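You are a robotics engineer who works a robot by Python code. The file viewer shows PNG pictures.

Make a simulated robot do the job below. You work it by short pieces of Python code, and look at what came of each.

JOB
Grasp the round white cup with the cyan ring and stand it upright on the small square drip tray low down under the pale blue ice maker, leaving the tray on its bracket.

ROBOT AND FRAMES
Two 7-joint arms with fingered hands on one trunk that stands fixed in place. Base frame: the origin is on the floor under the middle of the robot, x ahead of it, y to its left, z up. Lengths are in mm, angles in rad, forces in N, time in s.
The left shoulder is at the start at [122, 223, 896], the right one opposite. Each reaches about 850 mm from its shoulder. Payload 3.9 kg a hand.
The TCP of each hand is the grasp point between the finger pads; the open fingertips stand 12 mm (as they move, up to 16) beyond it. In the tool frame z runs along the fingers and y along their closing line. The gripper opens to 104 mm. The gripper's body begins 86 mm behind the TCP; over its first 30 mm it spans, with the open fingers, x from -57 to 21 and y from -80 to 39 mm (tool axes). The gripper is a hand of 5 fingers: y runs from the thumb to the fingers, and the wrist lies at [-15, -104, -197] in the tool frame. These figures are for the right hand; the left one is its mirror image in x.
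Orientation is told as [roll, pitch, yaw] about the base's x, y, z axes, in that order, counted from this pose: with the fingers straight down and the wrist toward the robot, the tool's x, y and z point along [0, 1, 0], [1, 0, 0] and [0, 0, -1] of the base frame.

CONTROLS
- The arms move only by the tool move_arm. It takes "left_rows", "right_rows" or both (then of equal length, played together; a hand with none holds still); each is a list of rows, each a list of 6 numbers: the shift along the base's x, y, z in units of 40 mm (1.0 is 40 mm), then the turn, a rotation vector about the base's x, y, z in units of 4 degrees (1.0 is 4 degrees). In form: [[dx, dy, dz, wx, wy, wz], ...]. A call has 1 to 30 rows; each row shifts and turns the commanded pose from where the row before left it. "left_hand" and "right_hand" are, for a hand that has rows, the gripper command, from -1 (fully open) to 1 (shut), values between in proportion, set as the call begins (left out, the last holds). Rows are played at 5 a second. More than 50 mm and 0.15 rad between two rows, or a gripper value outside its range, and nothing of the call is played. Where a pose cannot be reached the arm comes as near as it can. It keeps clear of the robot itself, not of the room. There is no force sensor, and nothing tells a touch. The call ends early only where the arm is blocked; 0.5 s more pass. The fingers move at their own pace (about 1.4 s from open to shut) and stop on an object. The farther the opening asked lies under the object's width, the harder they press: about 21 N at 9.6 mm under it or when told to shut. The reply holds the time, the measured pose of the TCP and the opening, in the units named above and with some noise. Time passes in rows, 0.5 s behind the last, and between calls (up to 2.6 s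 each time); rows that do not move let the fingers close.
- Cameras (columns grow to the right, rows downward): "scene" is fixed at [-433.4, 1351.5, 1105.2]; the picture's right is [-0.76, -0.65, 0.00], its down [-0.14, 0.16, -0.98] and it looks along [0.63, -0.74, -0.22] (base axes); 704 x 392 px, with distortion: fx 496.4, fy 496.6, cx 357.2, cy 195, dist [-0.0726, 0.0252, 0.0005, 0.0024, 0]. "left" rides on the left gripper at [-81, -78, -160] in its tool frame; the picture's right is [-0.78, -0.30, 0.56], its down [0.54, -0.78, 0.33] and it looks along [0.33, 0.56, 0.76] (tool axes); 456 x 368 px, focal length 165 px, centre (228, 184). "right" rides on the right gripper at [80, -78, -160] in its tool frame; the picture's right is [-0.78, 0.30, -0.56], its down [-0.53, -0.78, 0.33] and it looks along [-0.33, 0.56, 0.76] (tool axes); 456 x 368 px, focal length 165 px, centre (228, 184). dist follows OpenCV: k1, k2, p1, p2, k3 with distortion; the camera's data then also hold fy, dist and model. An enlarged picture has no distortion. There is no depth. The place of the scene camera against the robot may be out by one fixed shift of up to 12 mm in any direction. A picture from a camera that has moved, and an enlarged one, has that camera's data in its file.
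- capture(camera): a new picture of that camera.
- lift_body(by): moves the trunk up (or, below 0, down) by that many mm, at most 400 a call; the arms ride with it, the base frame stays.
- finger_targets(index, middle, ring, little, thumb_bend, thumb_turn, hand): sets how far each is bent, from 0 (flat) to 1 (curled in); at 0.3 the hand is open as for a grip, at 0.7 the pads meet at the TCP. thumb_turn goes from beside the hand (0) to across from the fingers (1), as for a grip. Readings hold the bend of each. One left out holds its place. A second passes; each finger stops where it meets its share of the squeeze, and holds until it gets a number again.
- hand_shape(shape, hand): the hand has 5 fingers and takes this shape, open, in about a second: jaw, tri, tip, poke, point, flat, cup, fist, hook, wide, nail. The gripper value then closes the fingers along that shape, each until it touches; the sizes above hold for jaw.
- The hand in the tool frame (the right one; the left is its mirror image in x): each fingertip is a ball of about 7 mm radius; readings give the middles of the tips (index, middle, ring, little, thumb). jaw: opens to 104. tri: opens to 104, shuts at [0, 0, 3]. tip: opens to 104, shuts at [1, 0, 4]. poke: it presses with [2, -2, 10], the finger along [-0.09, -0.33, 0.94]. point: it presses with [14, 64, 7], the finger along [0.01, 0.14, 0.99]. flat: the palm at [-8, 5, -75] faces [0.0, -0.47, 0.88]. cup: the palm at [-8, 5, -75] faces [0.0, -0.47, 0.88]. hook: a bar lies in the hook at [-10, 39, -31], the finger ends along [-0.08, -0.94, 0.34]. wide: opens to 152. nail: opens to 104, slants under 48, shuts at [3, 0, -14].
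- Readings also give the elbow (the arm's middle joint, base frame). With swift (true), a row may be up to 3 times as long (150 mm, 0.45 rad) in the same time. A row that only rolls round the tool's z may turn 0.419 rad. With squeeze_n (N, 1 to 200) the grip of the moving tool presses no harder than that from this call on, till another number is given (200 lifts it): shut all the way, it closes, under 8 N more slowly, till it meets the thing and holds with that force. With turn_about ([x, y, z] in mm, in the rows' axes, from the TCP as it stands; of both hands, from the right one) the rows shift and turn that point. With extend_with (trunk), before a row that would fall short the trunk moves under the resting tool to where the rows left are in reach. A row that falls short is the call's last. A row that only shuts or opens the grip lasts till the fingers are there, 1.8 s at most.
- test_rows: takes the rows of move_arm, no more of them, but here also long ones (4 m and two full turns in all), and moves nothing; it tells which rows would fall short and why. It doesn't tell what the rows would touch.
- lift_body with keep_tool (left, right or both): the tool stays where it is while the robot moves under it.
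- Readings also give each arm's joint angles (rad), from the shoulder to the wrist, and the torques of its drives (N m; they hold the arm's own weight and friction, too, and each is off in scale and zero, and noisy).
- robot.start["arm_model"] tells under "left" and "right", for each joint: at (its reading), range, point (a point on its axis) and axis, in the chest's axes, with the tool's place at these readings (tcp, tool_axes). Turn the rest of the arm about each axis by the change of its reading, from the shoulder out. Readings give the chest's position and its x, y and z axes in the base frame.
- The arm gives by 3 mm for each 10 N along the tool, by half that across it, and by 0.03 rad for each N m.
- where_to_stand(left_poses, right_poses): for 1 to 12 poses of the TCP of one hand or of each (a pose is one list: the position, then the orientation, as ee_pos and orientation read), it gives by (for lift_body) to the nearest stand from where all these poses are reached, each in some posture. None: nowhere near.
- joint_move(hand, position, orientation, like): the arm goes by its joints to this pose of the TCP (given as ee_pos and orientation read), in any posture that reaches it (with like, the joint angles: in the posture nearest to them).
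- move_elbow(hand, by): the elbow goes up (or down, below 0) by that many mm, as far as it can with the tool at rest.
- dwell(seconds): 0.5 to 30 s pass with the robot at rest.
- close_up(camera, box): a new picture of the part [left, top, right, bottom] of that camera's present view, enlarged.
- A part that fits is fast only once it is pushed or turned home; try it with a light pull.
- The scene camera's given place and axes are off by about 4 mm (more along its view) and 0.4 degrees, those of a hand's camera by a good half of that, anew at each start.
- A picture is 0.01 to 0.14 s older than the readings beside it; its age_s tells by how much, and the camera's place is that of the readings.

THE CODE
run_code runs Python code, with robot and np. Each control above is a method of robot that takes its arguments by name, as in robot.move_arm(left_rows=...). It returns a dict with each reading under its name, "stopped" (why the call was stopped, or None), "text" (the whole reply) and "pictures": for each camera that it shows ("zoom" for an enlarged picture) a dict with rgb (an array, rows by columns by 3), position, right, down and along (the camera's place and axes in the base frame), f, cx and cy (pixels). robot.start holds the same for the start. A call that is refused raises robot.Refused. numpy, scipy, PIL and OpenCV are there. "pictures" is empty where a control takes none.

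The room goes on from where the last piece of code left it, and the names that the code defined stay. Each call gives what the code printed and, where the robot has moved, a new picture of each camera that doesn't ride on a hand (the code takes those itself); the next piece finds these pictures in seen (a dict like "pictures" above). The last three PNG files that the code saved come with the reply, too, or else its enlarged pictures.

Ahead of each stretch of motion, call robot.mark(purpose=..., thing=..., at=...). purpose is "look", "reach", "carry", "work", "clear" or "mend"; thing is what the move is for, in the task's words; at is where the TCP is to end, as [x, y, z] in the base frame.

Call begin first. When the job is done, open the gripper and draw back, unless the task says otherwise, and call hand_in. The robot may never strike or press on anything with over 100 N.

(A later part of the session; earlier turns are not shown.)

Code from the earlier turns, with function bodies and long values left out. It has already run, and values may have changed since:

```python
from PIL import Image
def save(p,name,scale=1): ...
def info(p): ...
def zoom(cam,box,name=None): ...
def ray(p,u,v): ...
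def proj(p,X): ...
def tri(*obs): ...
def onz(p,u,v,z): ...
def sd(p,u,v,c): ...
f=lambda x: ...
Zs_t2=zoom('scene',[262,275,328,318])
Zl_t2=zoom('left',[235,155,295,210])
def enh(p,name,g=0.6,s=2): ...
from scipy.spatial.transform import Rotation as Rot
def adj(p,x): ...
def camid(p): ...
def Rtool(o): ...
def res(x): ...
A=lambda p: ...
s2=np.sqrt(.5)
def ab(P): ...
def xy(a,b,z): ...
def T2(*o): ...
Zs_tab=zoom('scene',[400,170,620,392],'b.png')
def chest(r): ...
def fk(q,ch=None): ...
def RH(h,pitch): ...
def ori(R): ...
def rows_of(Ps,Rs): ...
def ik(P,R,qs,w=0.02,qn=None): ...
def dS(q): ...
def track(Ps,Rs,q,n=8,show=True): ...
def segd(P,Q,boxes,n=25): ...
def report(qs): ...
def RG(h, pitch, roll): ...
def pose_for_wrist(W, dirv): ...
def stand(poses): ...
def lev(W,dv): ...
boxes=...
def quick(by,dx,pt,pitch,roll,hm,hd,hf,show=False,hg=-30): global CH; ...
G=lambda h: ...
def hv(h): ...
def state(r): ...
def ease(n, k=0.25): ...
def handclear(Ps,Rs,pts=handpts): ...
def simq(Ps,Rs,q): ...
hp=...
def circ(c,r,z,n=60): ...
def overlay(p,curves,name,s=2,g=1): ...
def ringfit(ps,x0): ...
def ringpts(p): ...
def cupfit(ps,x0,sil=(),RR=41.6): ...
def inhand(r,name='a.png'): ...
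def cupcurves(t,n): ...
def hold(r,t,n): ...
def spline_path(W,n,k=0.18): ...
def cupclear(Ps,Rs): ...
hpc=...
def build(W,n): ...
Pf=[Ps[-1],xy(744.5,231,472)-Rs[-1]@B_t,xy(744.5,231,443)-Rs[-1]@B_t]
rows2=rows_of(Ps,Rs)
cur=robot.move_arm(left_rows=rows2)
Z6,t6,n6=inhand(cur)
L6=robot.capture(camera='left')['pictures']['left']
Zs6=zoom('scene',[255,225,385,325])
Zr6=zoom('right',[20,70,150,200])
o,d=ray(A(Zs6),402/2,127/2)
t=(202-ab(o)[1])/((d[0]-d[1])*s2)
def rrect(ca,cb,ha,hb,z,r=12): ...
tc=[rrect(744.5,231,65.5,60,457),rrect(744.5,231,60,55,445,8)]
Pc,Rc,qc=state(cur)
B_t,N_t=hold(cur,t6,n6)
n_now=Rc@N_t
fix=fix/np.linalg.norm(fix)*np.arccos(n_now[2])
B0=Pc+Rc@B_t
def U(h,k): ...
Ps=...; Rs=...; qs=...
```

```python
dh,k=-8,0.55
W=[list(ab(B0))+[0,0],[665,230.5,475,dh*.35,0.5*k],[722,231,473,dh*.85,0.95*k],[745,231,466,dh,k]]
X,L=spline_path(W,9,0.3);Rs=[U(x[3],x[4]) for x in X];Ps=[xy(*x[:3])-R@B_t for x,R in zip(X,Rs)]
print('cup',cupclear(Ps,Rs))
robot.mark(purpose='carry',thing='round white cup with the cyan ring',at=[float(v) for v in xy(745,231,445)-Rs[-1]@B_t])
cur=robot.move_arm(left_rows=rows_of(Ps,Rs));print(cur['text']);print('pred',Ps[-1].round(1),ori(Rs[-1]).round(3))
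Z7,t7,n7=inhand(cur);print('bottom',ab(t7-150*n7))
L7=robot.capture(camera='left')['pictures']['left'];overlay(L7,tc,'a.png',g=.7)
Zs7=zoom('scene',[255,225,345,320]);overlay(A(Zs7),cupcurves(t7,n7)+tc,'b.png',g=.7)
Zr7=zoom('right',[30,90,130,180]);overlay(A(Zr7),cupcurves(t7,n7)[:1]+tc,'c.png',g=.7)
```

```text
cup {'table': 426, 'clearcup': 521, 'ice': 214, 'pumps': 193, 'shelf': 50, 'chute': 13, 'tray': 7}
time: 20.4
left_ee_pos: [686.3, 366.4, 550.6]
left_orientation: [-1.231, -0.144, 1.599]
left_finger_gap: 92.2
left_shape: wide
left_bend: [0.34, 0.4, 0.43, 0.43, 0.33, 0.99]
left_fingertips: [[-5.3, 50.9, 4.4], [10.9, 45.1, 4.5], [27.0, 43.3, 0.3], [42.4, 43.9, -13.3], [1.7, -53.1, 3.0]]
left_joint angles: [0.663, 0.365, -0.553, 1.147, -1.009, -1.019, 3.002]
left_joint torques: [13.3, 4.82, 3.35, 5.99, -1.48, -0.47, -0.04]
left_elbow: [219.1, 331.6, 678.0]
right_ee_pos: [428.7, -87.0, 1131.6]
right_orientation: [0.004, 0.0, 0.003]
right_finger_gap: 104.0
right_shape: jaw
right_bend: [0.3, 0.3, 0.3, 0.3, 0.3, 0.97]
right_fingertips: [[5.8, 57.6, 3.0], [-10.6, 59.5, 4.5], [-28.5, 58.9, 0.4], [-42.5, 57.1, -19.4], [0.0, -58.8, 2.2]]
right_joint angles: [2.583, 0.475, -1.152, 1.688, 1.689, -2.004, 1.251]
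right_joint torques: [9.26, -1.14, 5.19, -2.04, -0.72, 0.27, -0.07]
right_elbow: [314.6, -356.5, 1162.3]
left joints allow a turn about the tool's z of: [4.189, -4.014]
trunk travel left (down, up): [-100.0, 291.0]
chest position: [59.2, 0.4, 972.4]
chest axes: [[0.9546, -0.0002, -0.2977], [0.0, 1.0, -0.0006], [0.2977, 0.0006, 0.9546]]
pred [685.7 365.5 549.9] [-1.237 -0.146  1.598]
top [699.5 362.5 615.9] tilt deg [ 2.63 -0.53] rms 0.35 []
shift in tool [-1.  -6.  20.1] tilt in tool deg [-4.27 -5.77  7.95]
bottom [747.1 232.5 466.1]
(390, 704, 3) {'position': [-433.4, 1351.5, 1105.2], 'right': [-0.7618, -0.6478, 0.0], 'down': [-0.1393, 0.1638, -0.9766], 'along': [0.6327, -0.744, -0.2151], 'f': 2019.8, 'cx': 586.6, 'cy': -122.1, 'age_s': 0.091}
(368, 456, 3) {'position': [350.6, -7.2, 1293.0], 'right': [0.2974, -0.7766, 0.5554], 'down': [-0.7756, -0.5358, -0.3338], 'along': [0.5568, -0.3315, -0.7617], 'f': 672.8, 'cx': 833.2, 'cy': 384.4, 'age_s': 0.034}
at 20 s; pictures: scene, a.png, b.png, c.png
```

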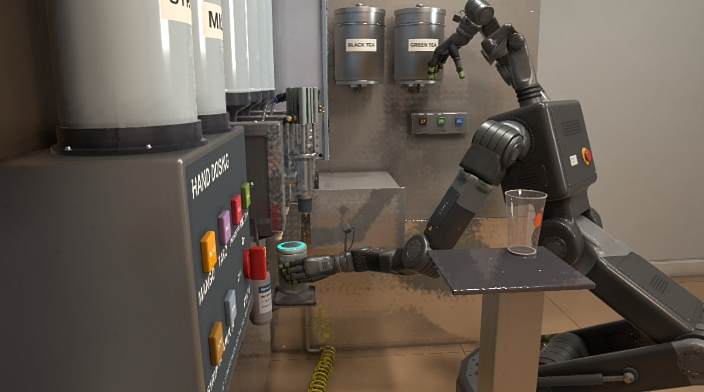

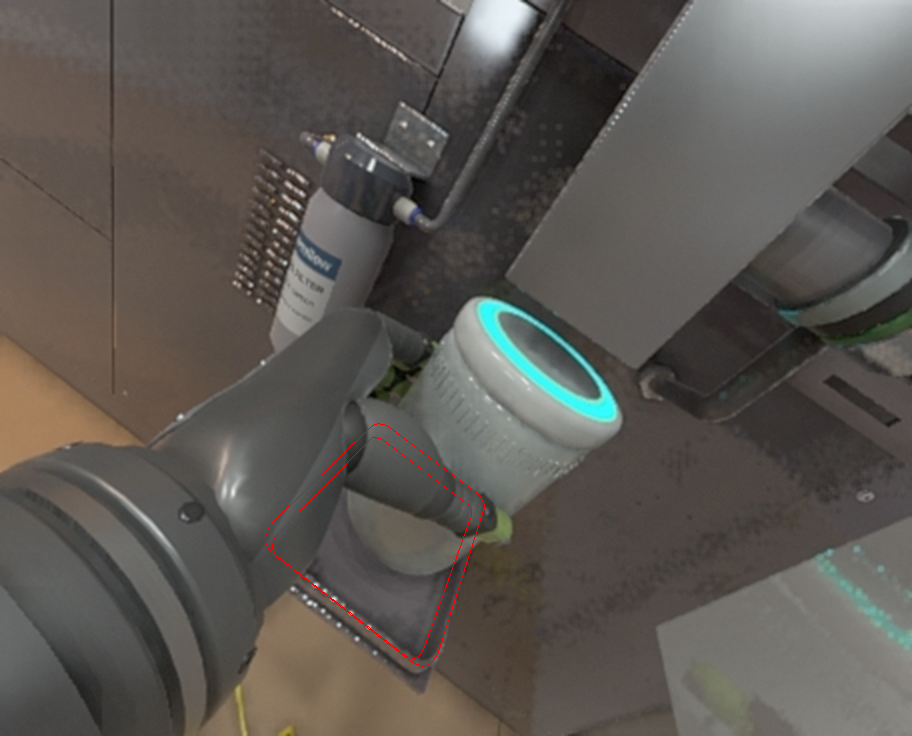

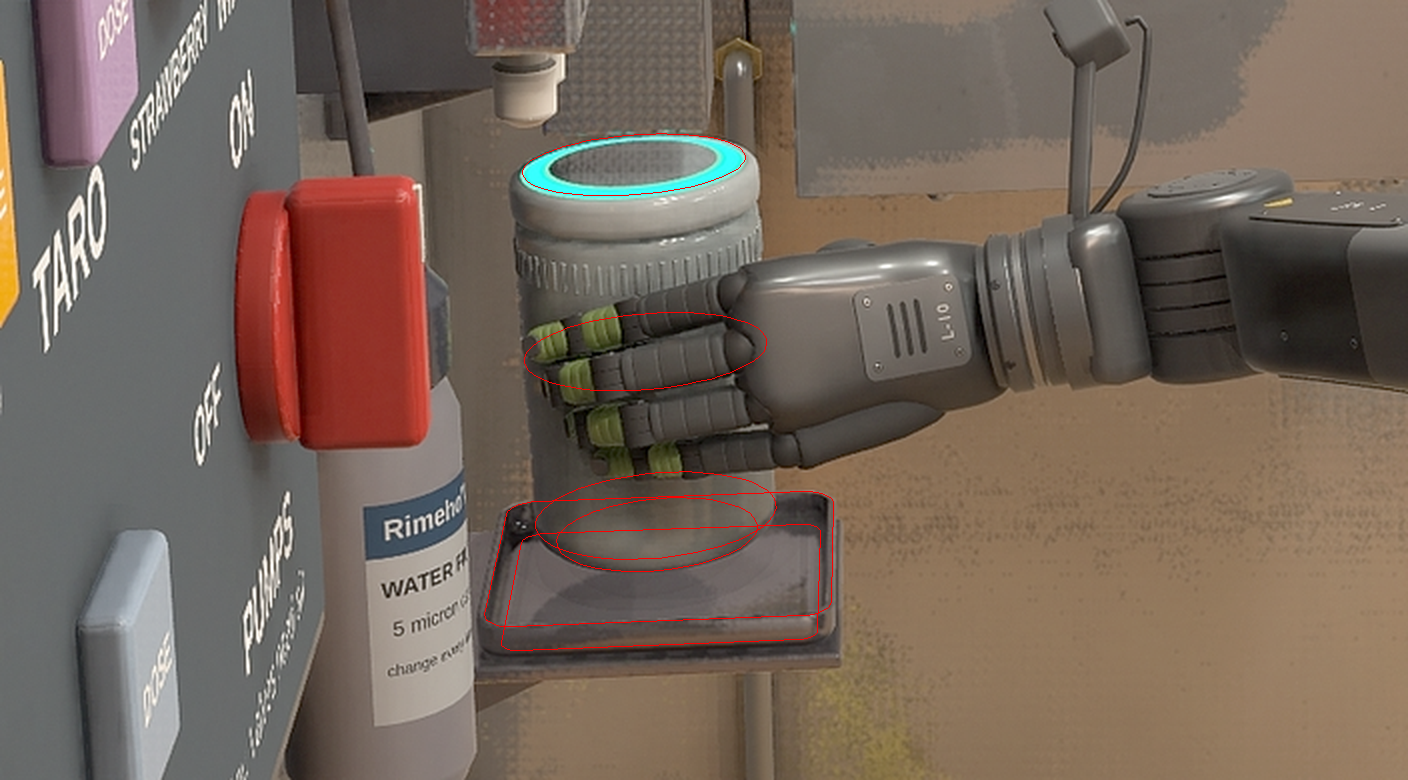

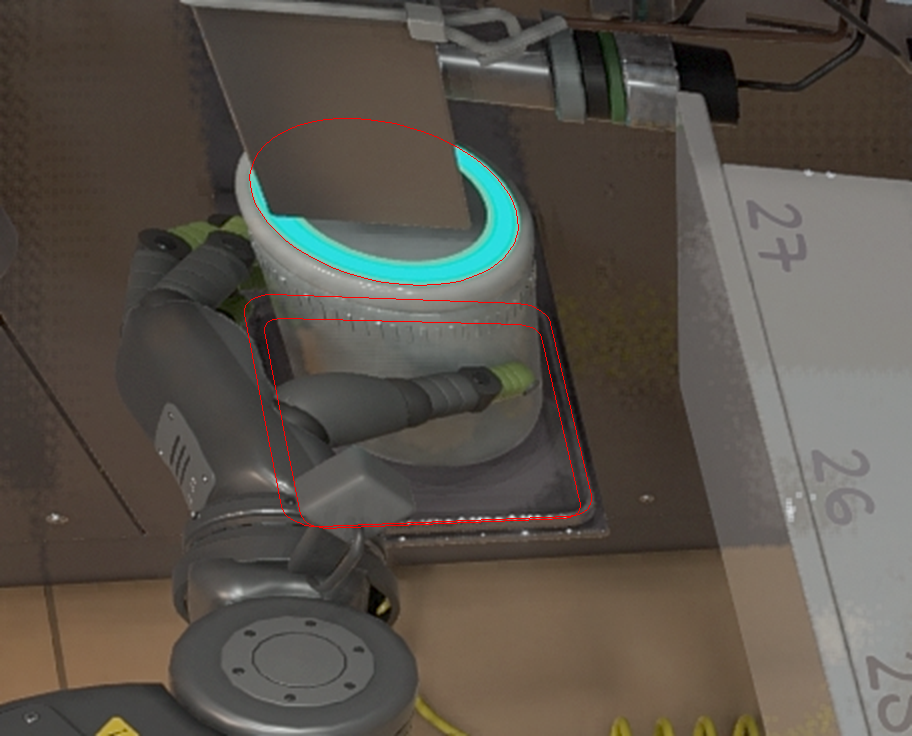

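```python
CH=chest(cur);Pc,Rc,qc=state(cur)
B_t,N_t=hold(cur,t7,n7);n_now=Rc@N_t;fix=np.cross(n_now,[0,0,1.]);fix=fix/np.linalg.norm(fix)*np.arccos(n_now[2])
B0=Pc+Rc@B_t;print(ab(B0),np.degrees(fix));tq_hold=cur['left_joint torques']
Bt=xy(745,231.5,444)
for k in(0.3,0.15,0):
    s=np.array([0,.15,.42,.68,.86,.96,1]);Rs=[U(0,k*t) for t in s];Ps=[B0+(Bt-B0)*t-R@B_t for t,R in zip(s,Rs)]
    qs=simq(Ps,Rs,qc);t=robot.test_rows(left_rows=rows_of(Ps,Rs))['text'];print(k,qs[-1].round(2),t[:60])
    if t.startswith('every') and qs[-1][4]>-1.5: break
assert t.startswith('every')
robot.mark(purpose='carry',thing='round white cup with the cyan ring',at=[float(v) for v in Ps[-1]])
cur=robot.move_arm(left_rows=rows_of(Ps,Rs));print(cur['text']);print('pred',Ps[-1].round(1),ori(Rs[-1]).round(3),tq_hold)
Z8,t8,n8=inhand(cur);print('bottom',ab(t8-150*n8))
L8=robot.capture(camera='left')['pictures']['left'];overlay(L8,tc,'a.png',g=.7)
Zs8=zoom('scene',[255,235,335,315]);enh(Zs8,'b.png',.7)
Zl8=zoom('left',[135,240,250,355]);enh(Zl8,'c.png',.7)
```

```text
[746.6 231.9 466.1] [-0.53385664 -2.91685056  0.        ]
0.3 [ 0.59  0.07 -0.03  1.05 -1.51 -0.7   3.  ] every row is in reach
left fingertips at the last pose, as n
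0.15 [ 0.59  0.14 -0.17  1.05 -1.38 -0.78  3.  ] every row is in reach
left fingertips at the last pose, as n
time: 22.1
left_ee_pos: [684.9, 366.2, 528.6]
left_orientation: [-1.247, -0.15, 1.603]
left_finger_gap: 91.2
left_shape: wide
left_bend: [0.34, 0.41, 0.43, 0.43, 0.34, 0.98]
left_fingertips: [[-5.2, 50.6, 4.9], [9.9, 44.9, 5.4], [27.0, 43.3, 0.3], [42.4, 43.9, -13.3], [-1.2, -54.0, 4.1]]
left_joint angles: [0.59, 0.047, 0.016, 1.038, -1.566, -0.679, 3.005]
left_joint torques: [10.1, 0.4, -0.3, 4.51, -0.43, 0.11, -0.28]
left_elbow: [206.9, 238.3, 652.6]
right_ee_pos: [428.0, -89.0, 1131.6]
right_orientation: [0.004, 0.0, 0.003]
right_finger_gap: 104.0
right_shape: jaw
right_bend: [0.3, 0.3, 0.3, 0.3, 0.3, 0.97]
right_fingertips: [[5.8, 57.6, 3.0], [-10.6, 59.5, 4.5], [-28.5, 58.9, 0.4], [-42.5, 57.1, -19.4], [0.0, -58.8, 2.2]]
right_joint angles: [2.581, 0.475, -1.154, 1.688, 1.688, -2.004, 1.25]
right_joint torques: [8.67, -1.02, 5.08, -2.43, -0.79, 0.27, -0.12]
right_elbow: [314.6, -357.3, 1164.0]
left joints allow a turn about the tool's z of: [0.0, -4.014]
trunk travel left (down, up): [-100.0, 291.0]
chest position: [58.7, 0.0, 972.4]
chest axes: [[0.955, 0.0002, -0.2967], [-0.0001, 1.0, 0.0002], [0.2967, -0.0002, 0.955]]
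pred [684.2 365.7 528.4] [-1.239 -0.142  1.6  ] [13.3, 4.82, 3.35, 5.99, -1.48, -0.47, -0.04]
top [694.5 363.2 596.2] tilt deg [-0.02 -0.1 ] rms 0.33 []
shift in tool [-1.9 -4.3 17. ] tilt in tool deg [-3.63 -4.92  6.34]
bottom [748.2 234.1 446.2]
(390, 704, 3) {'position': [-433.4, 1351.5, 1105.2], 'right': [-0.7618, -0.6478, 0.0], 'down': [-0.1393, 0.1638, -0.9766], 'along': [0.6327, -0.744, -0.2151], 'f': 2397.7, 'cx': 654.8, 'cy': -193.5, 'age_s': 0.069}
(368, 456, 3) {'position': [563.5, 266.7, 643.7], 'right': [0.7873, -0.3501, 0.5077], 'down': [0.1651, -0.6735, -0.7205], 'along': [0.5941, 0.651, -0.4724], 'f': 526.6, 'cx': 341.6, 'cy': -179.2, 'age_s': 0.044}
at 22 s; pictures: scene, a.png, b.png, c.png
```

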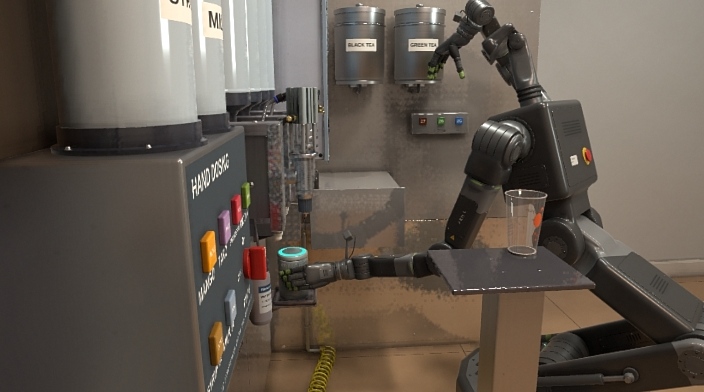

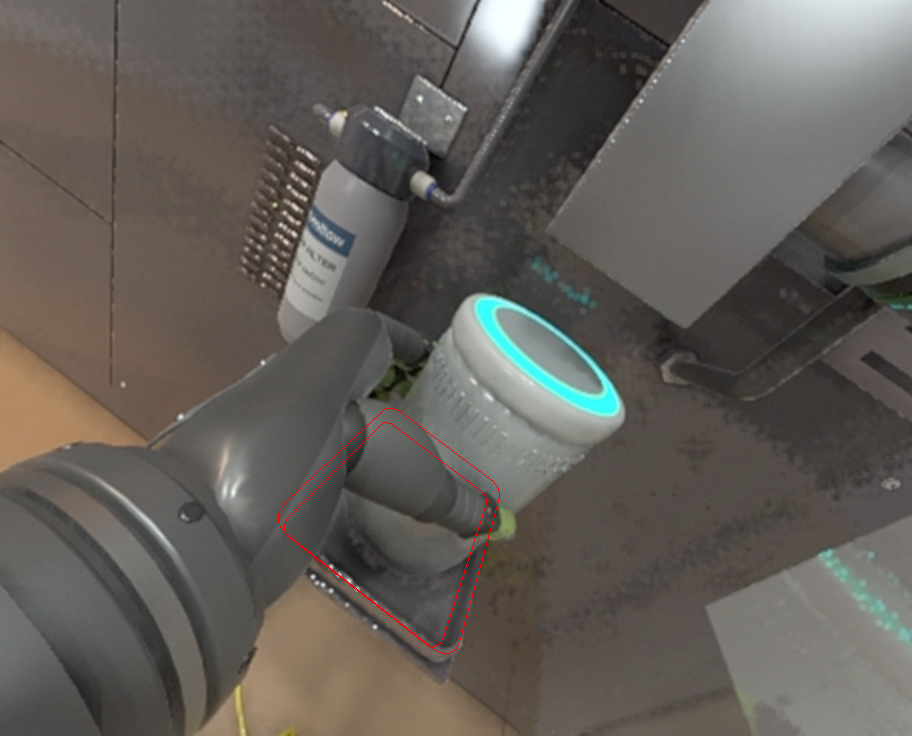

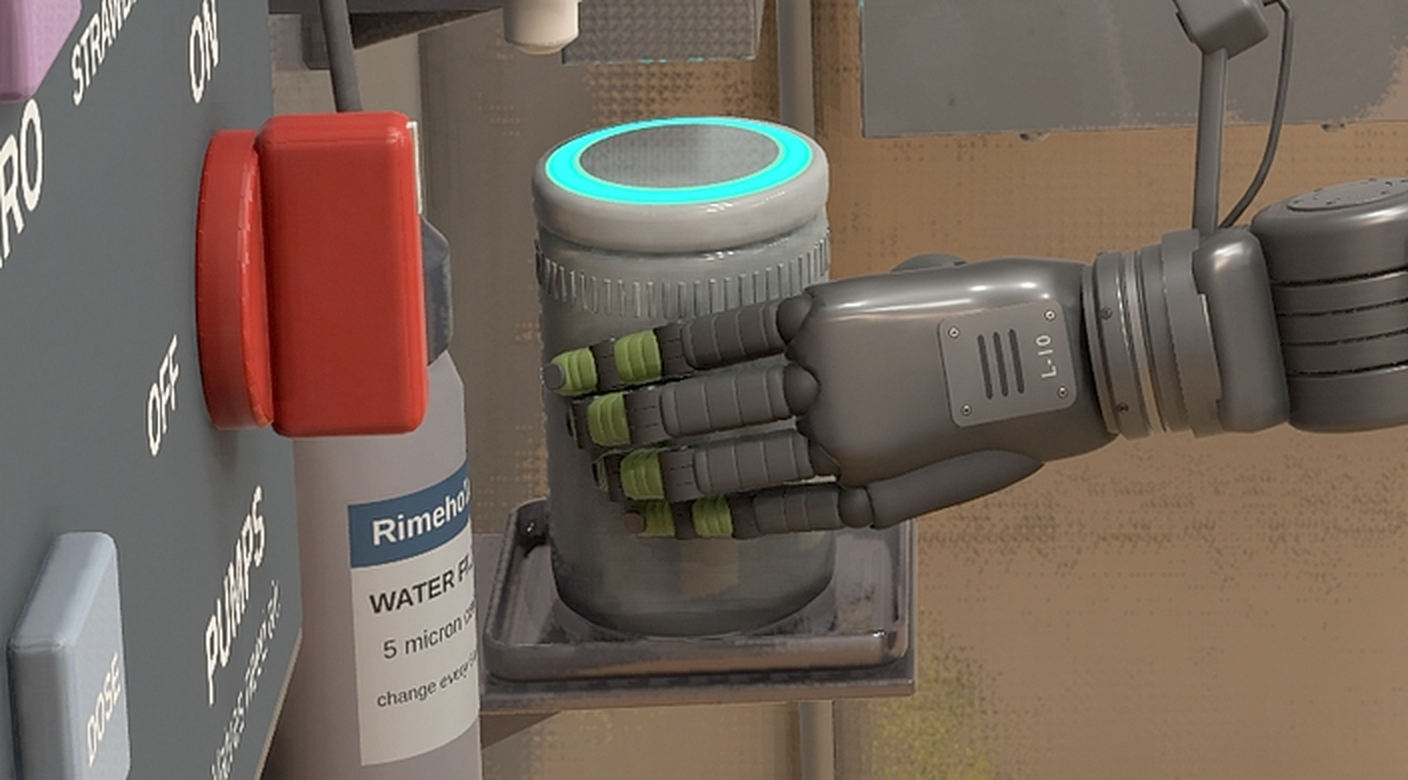

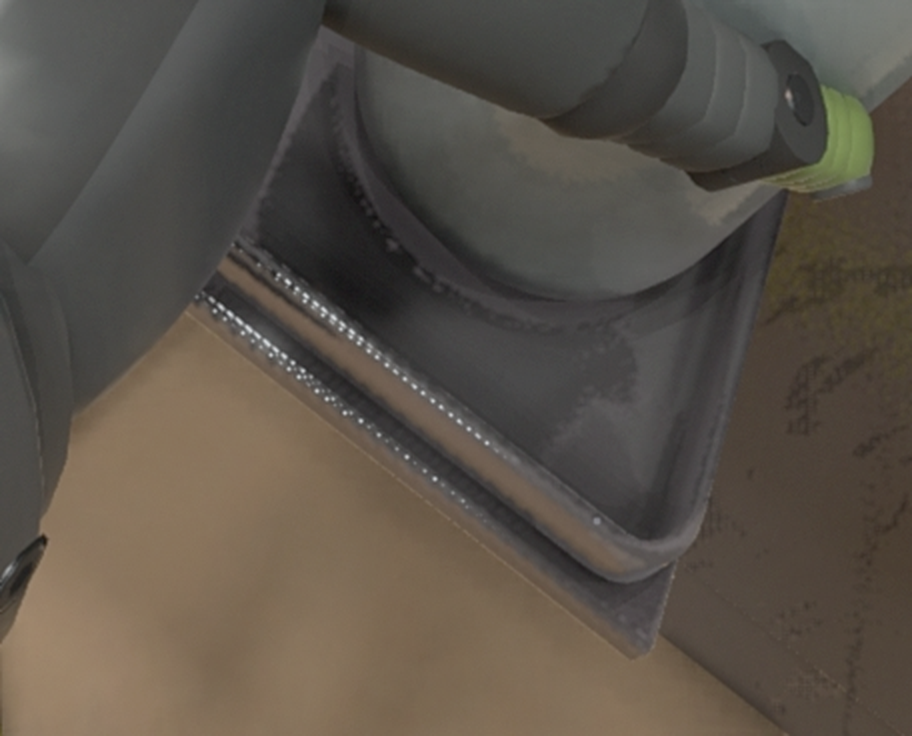

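```python
CH=chest(cur);Pc,Rc,qc=state(cur);cc=t8[:2]
end=xy(605,203,565);ctrl=Pc-65*hv(17)+[0,0,18]
s=ease(8,0.3);Ps=[(1-t)**2*Pc+2*t*(1-t)*ctrl+t*t*end for t in s];Rs=[Rc]*len(s)
qs=simq(Ps,Rs,qc);report(qs);print(handclear(Ps,Rs,hp))
tips=np.array([[-5.9,72.9,-6.1],[10.4,74.0,-4.9],[28.5,74.5,-9.1],[43.2,70.0,-29.3],[-0.5,-74.4,-7.5]])
dmin=[round(float(np.linalg.norm((P+tips@Rc.T)[:,:2]-cc,axis=1).min()-54)) for P in Ps];print(dmin)
t=robot.test_rows(left_rows=rows_of(Ps,Rs))['text'];print(t[:80])
ok=t.startswith('every') and min(dmin)>8 and min(segd(fk(q)[2][1],fk(q)[2][3],boxes)['table'] for q in qs)>78
print(ok)
if ok:
    robot.mark(purpose='clear',thing='round white cup with the cyan ring',at=[float(v) for v in end])
    cur=robot.move_arm(left_rows=[[0]*6],left_hand=-0.78);print(cur['left_finger_gap'],cur['left_fingertips'],cur['left_ee_pos'])
    if cur['left_finger_gap']>122:
        cur=robot.move_arm(left_rows=rows_of(Ps,Rs));print(cur['text'])
    L9=robot.capture(camera='left')['pictures']['left'];save(L9,'a.png',2)
    Zs9=zoom('scene',[255,235,335,315]);overlay(A(Zs9),tc[:1],'b.png',g=.7)
    Zr9=zoom('right',[30,90,130,180]);overlay(A(Zr9),tc[:1],'c.png',g=.7)
```

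```text
{'upper-table': 107, 'upper-clearcup': 94} min [ 0.2  -0.13 -0.03  1.06 -1.56 -0.76  2.74] max [ 0.57  0.04  0.03  1.6  -1.5  -0.68  3.  ]
{'table': 334, 'clearcup': 384, 'ice': 186, 'pumps': 152, 'shelf': 68, 'chute': 78, 'tray': 51}
[19, 21, 21, 25, 33, 45, 60, 72, 76]
every row is in reach
left fingertips at the last pose, as now bent (base frame)
True
134.5 [[-6.4, 74.6, -7.1], [10.8, 74.5, -6.0], [27.9, 75.0, -9.6], [41.4, 65.9, -25.2], [-0.3, -76.1, -7.2]] [684.8, 366.4, 527.0]
time: 26.0
left_ee_pos: [570.3, 283.9, 564.7]
left_orientation: [-1.241, -0.146, 1.602]
left_finger_gap: 135.1
left_shape: wide
left_bend: [0.21, 0.21, 0.2, 0.17, 0.0, 1.0]
left_fingertips: [[-5.7, 74.8, -7.4], [10.8, 74.5, -6.0], [27.9, 75.0, -9.6], [41.4, 65.9, -25.2], [-0.3, -76.1, -7.2]]
left_joint angles: [0.243, 0.127, -0.312, 1.609, -1.306, -1.042, 2.793]
left_joint torques: [6.78, 0.7, 0.77, 5.76, -1.09, 0.11, -0.18]
left_elbow: [95.4, 260.4, 634.2]
right_ee_pos: [428.5, -88.7, 1131.7]
right_orientation: [0.004, 0.0, 0.003]
right_finger_gap: 104.0
right_shape: jaw
right_bend: [0.3, 0.3, 0.3, 0.3, 0.3, 0.97]
right_fingertips: [[5.8, 57.6, 3.0], [-10.6, 59.5, 4.5], [-28.5, 58.9, 0.4], [-42.5, 57.1, -19.4], [0.0, -58.8, 2.2]]
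right_joint angles: [2.58, 0.475, -1.154, 1.686, 1.688, -2.004, 1.248]
right_joint torques: [9.06, -0.97, 5.27, -2.11, -0.68, 0.25, -0.09]
right_elbow: [313.5, -358.7, 1163.2]
left joints allow a turn about the tool's z of: [6.283, -1.396]
trunk travel left (down, up): [-100.0, 291.0]
chest position: [57.4, 0.1, 973.5]
chest axes: [[0.9549, 0.0, -0.2968], [0.0, 1.0, 0.0], [0.2968, 0.0, 0.9549]]
(390, 704, 3) {'position': [-433.4, 1351.5, 1105.2], 'right': [-0.7618, -0.6478, 0.0], 'down': [-0.1393, 0.1638, -0.9766], 'along': [0.6327, -0.744, -0.2151], 'f': 2397.7, 'cx': 654.8, 'cy': -193.5, 'age_s': 0.09}
(368, 456, 3) {'position': [350.7, -7.9, 1292.8], 'right': [0.2976, -0.7769, 0.555], 'down': [-0.7755, -0.5358, -0.334], 'along': [0.5568, -0.3309, -0.7619], 'f': 672.8, 'cx': 833.2, 'cy': 384.4, 'age_s': 0.032}
at 26 s; pictures: scene, a.png, b.png, c.png
```

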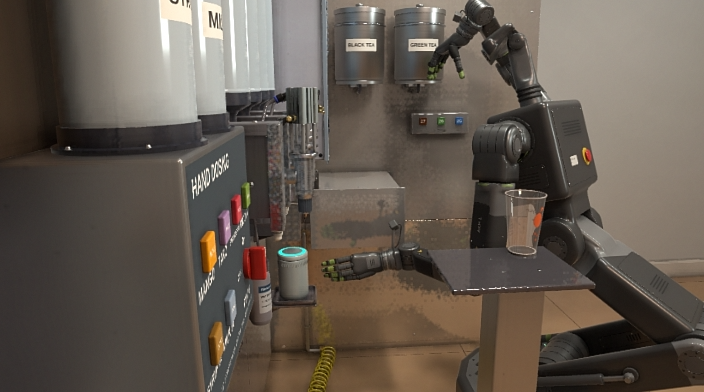

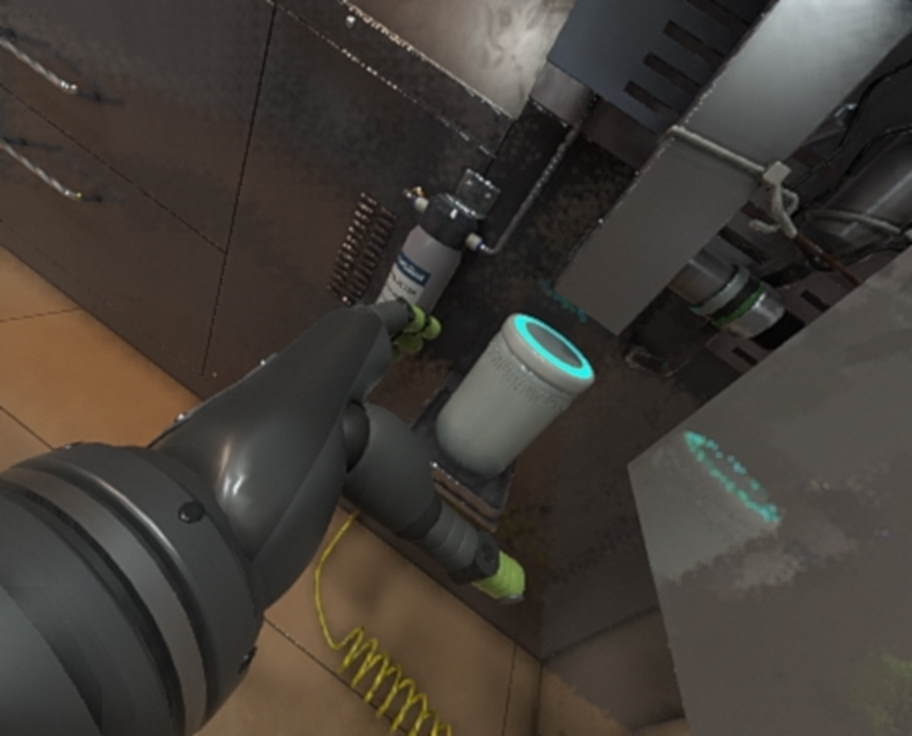

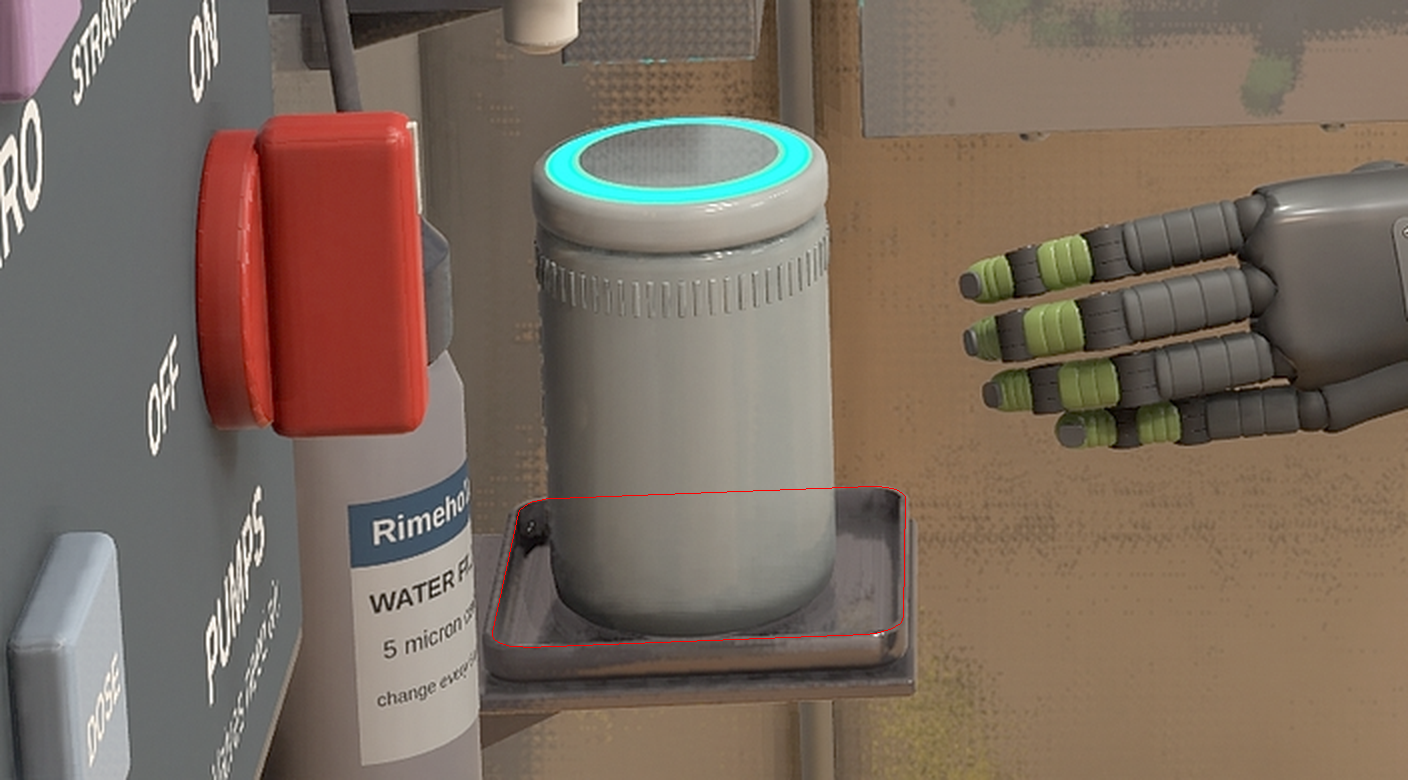

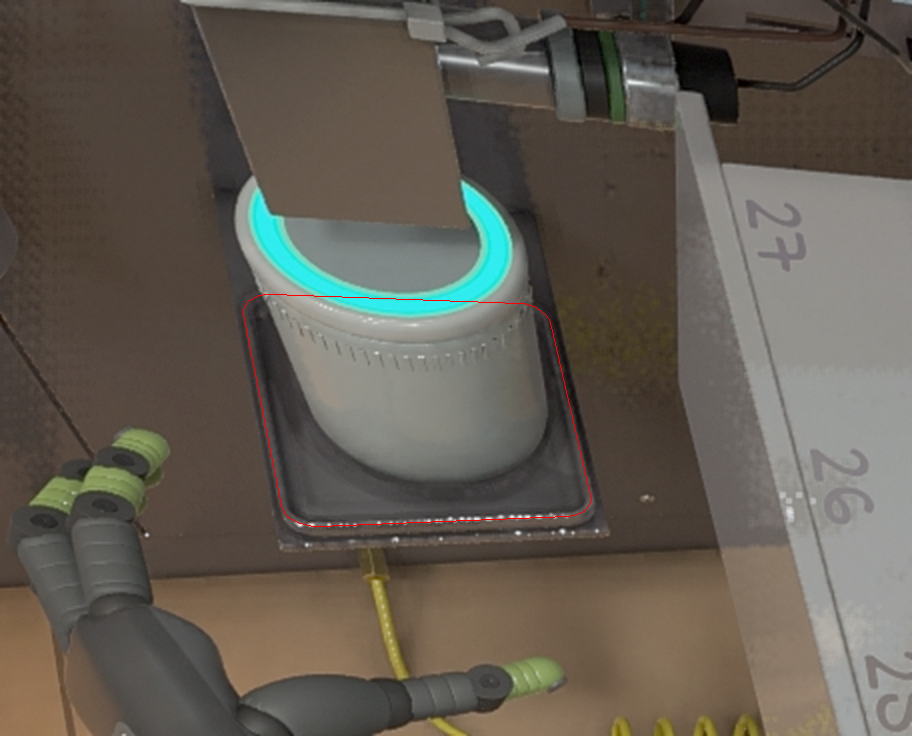

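```python
Zf=robot.close_up(camera='left',box=[205,140,315,255])['pictures']['zoom']
tf,nf=cupfit([Zf,A(Zs9)],t8,RR=42.6);print('bottom',ab(tf-150*nf),'tray middle 745,231')
Zs_tab2=robot.close_up(camera='scene',box=[400,170,620,392])['pictures']['zoom']
Image.fromarray(np.vstack([Zs_tab['rgb'][:230],Zs_tab2['rgb'][:230]]).astype('uint8')).resize((1408,920),Image.LANCZOS).save('a.png')
```

```text
top [694.3 364.9 596.6] tilt deg [-0.28 -0.2 ] rms 0.94 []
bottom [749.8 233.  446.6] tray middle 745,231
at 26 s; pictures: a.png
```

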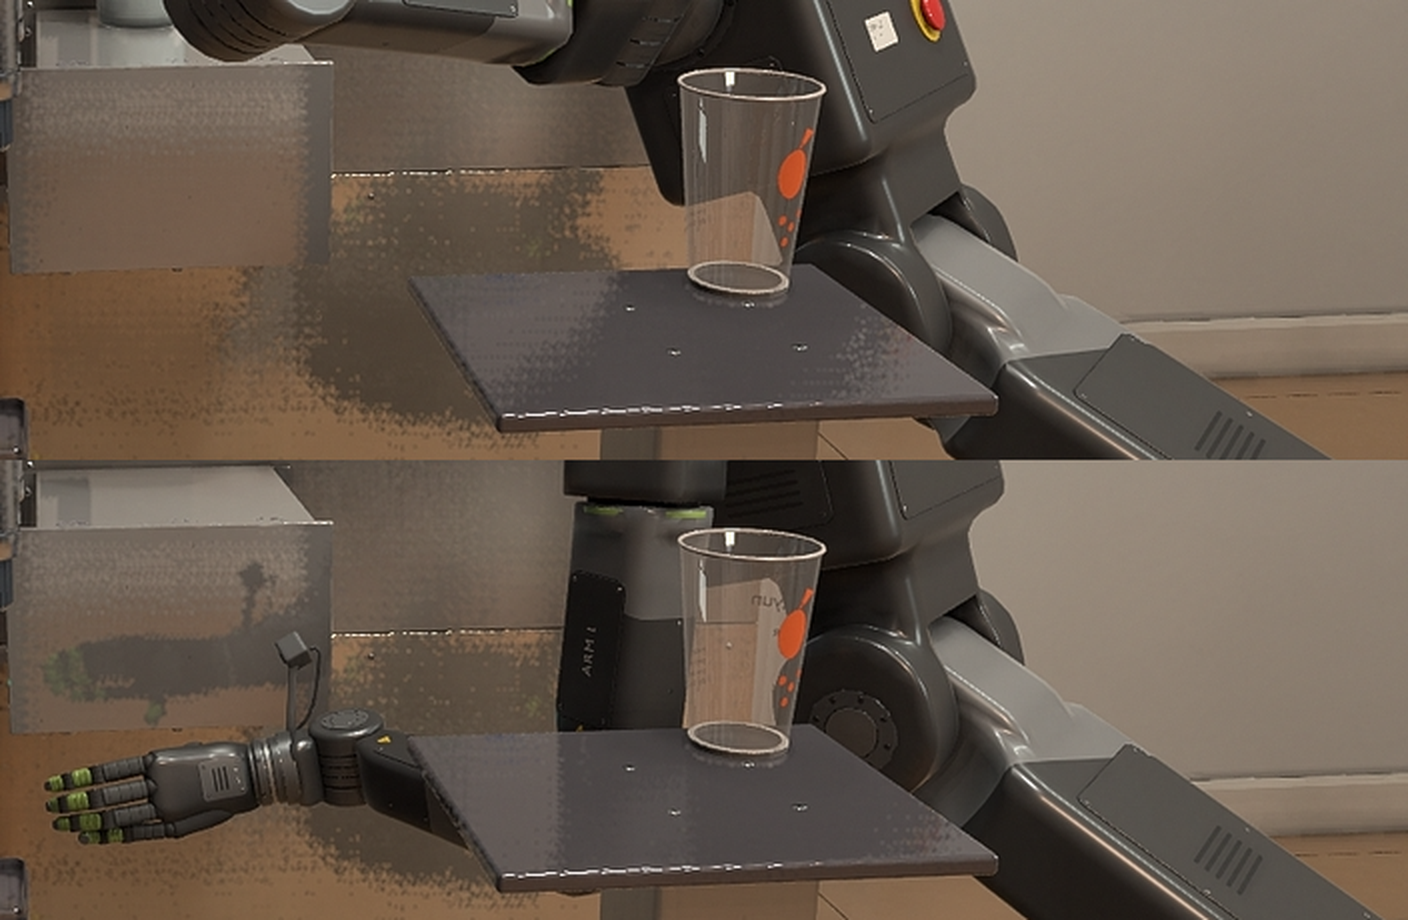

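Request:
hand_in()

```text
Handed in.
```

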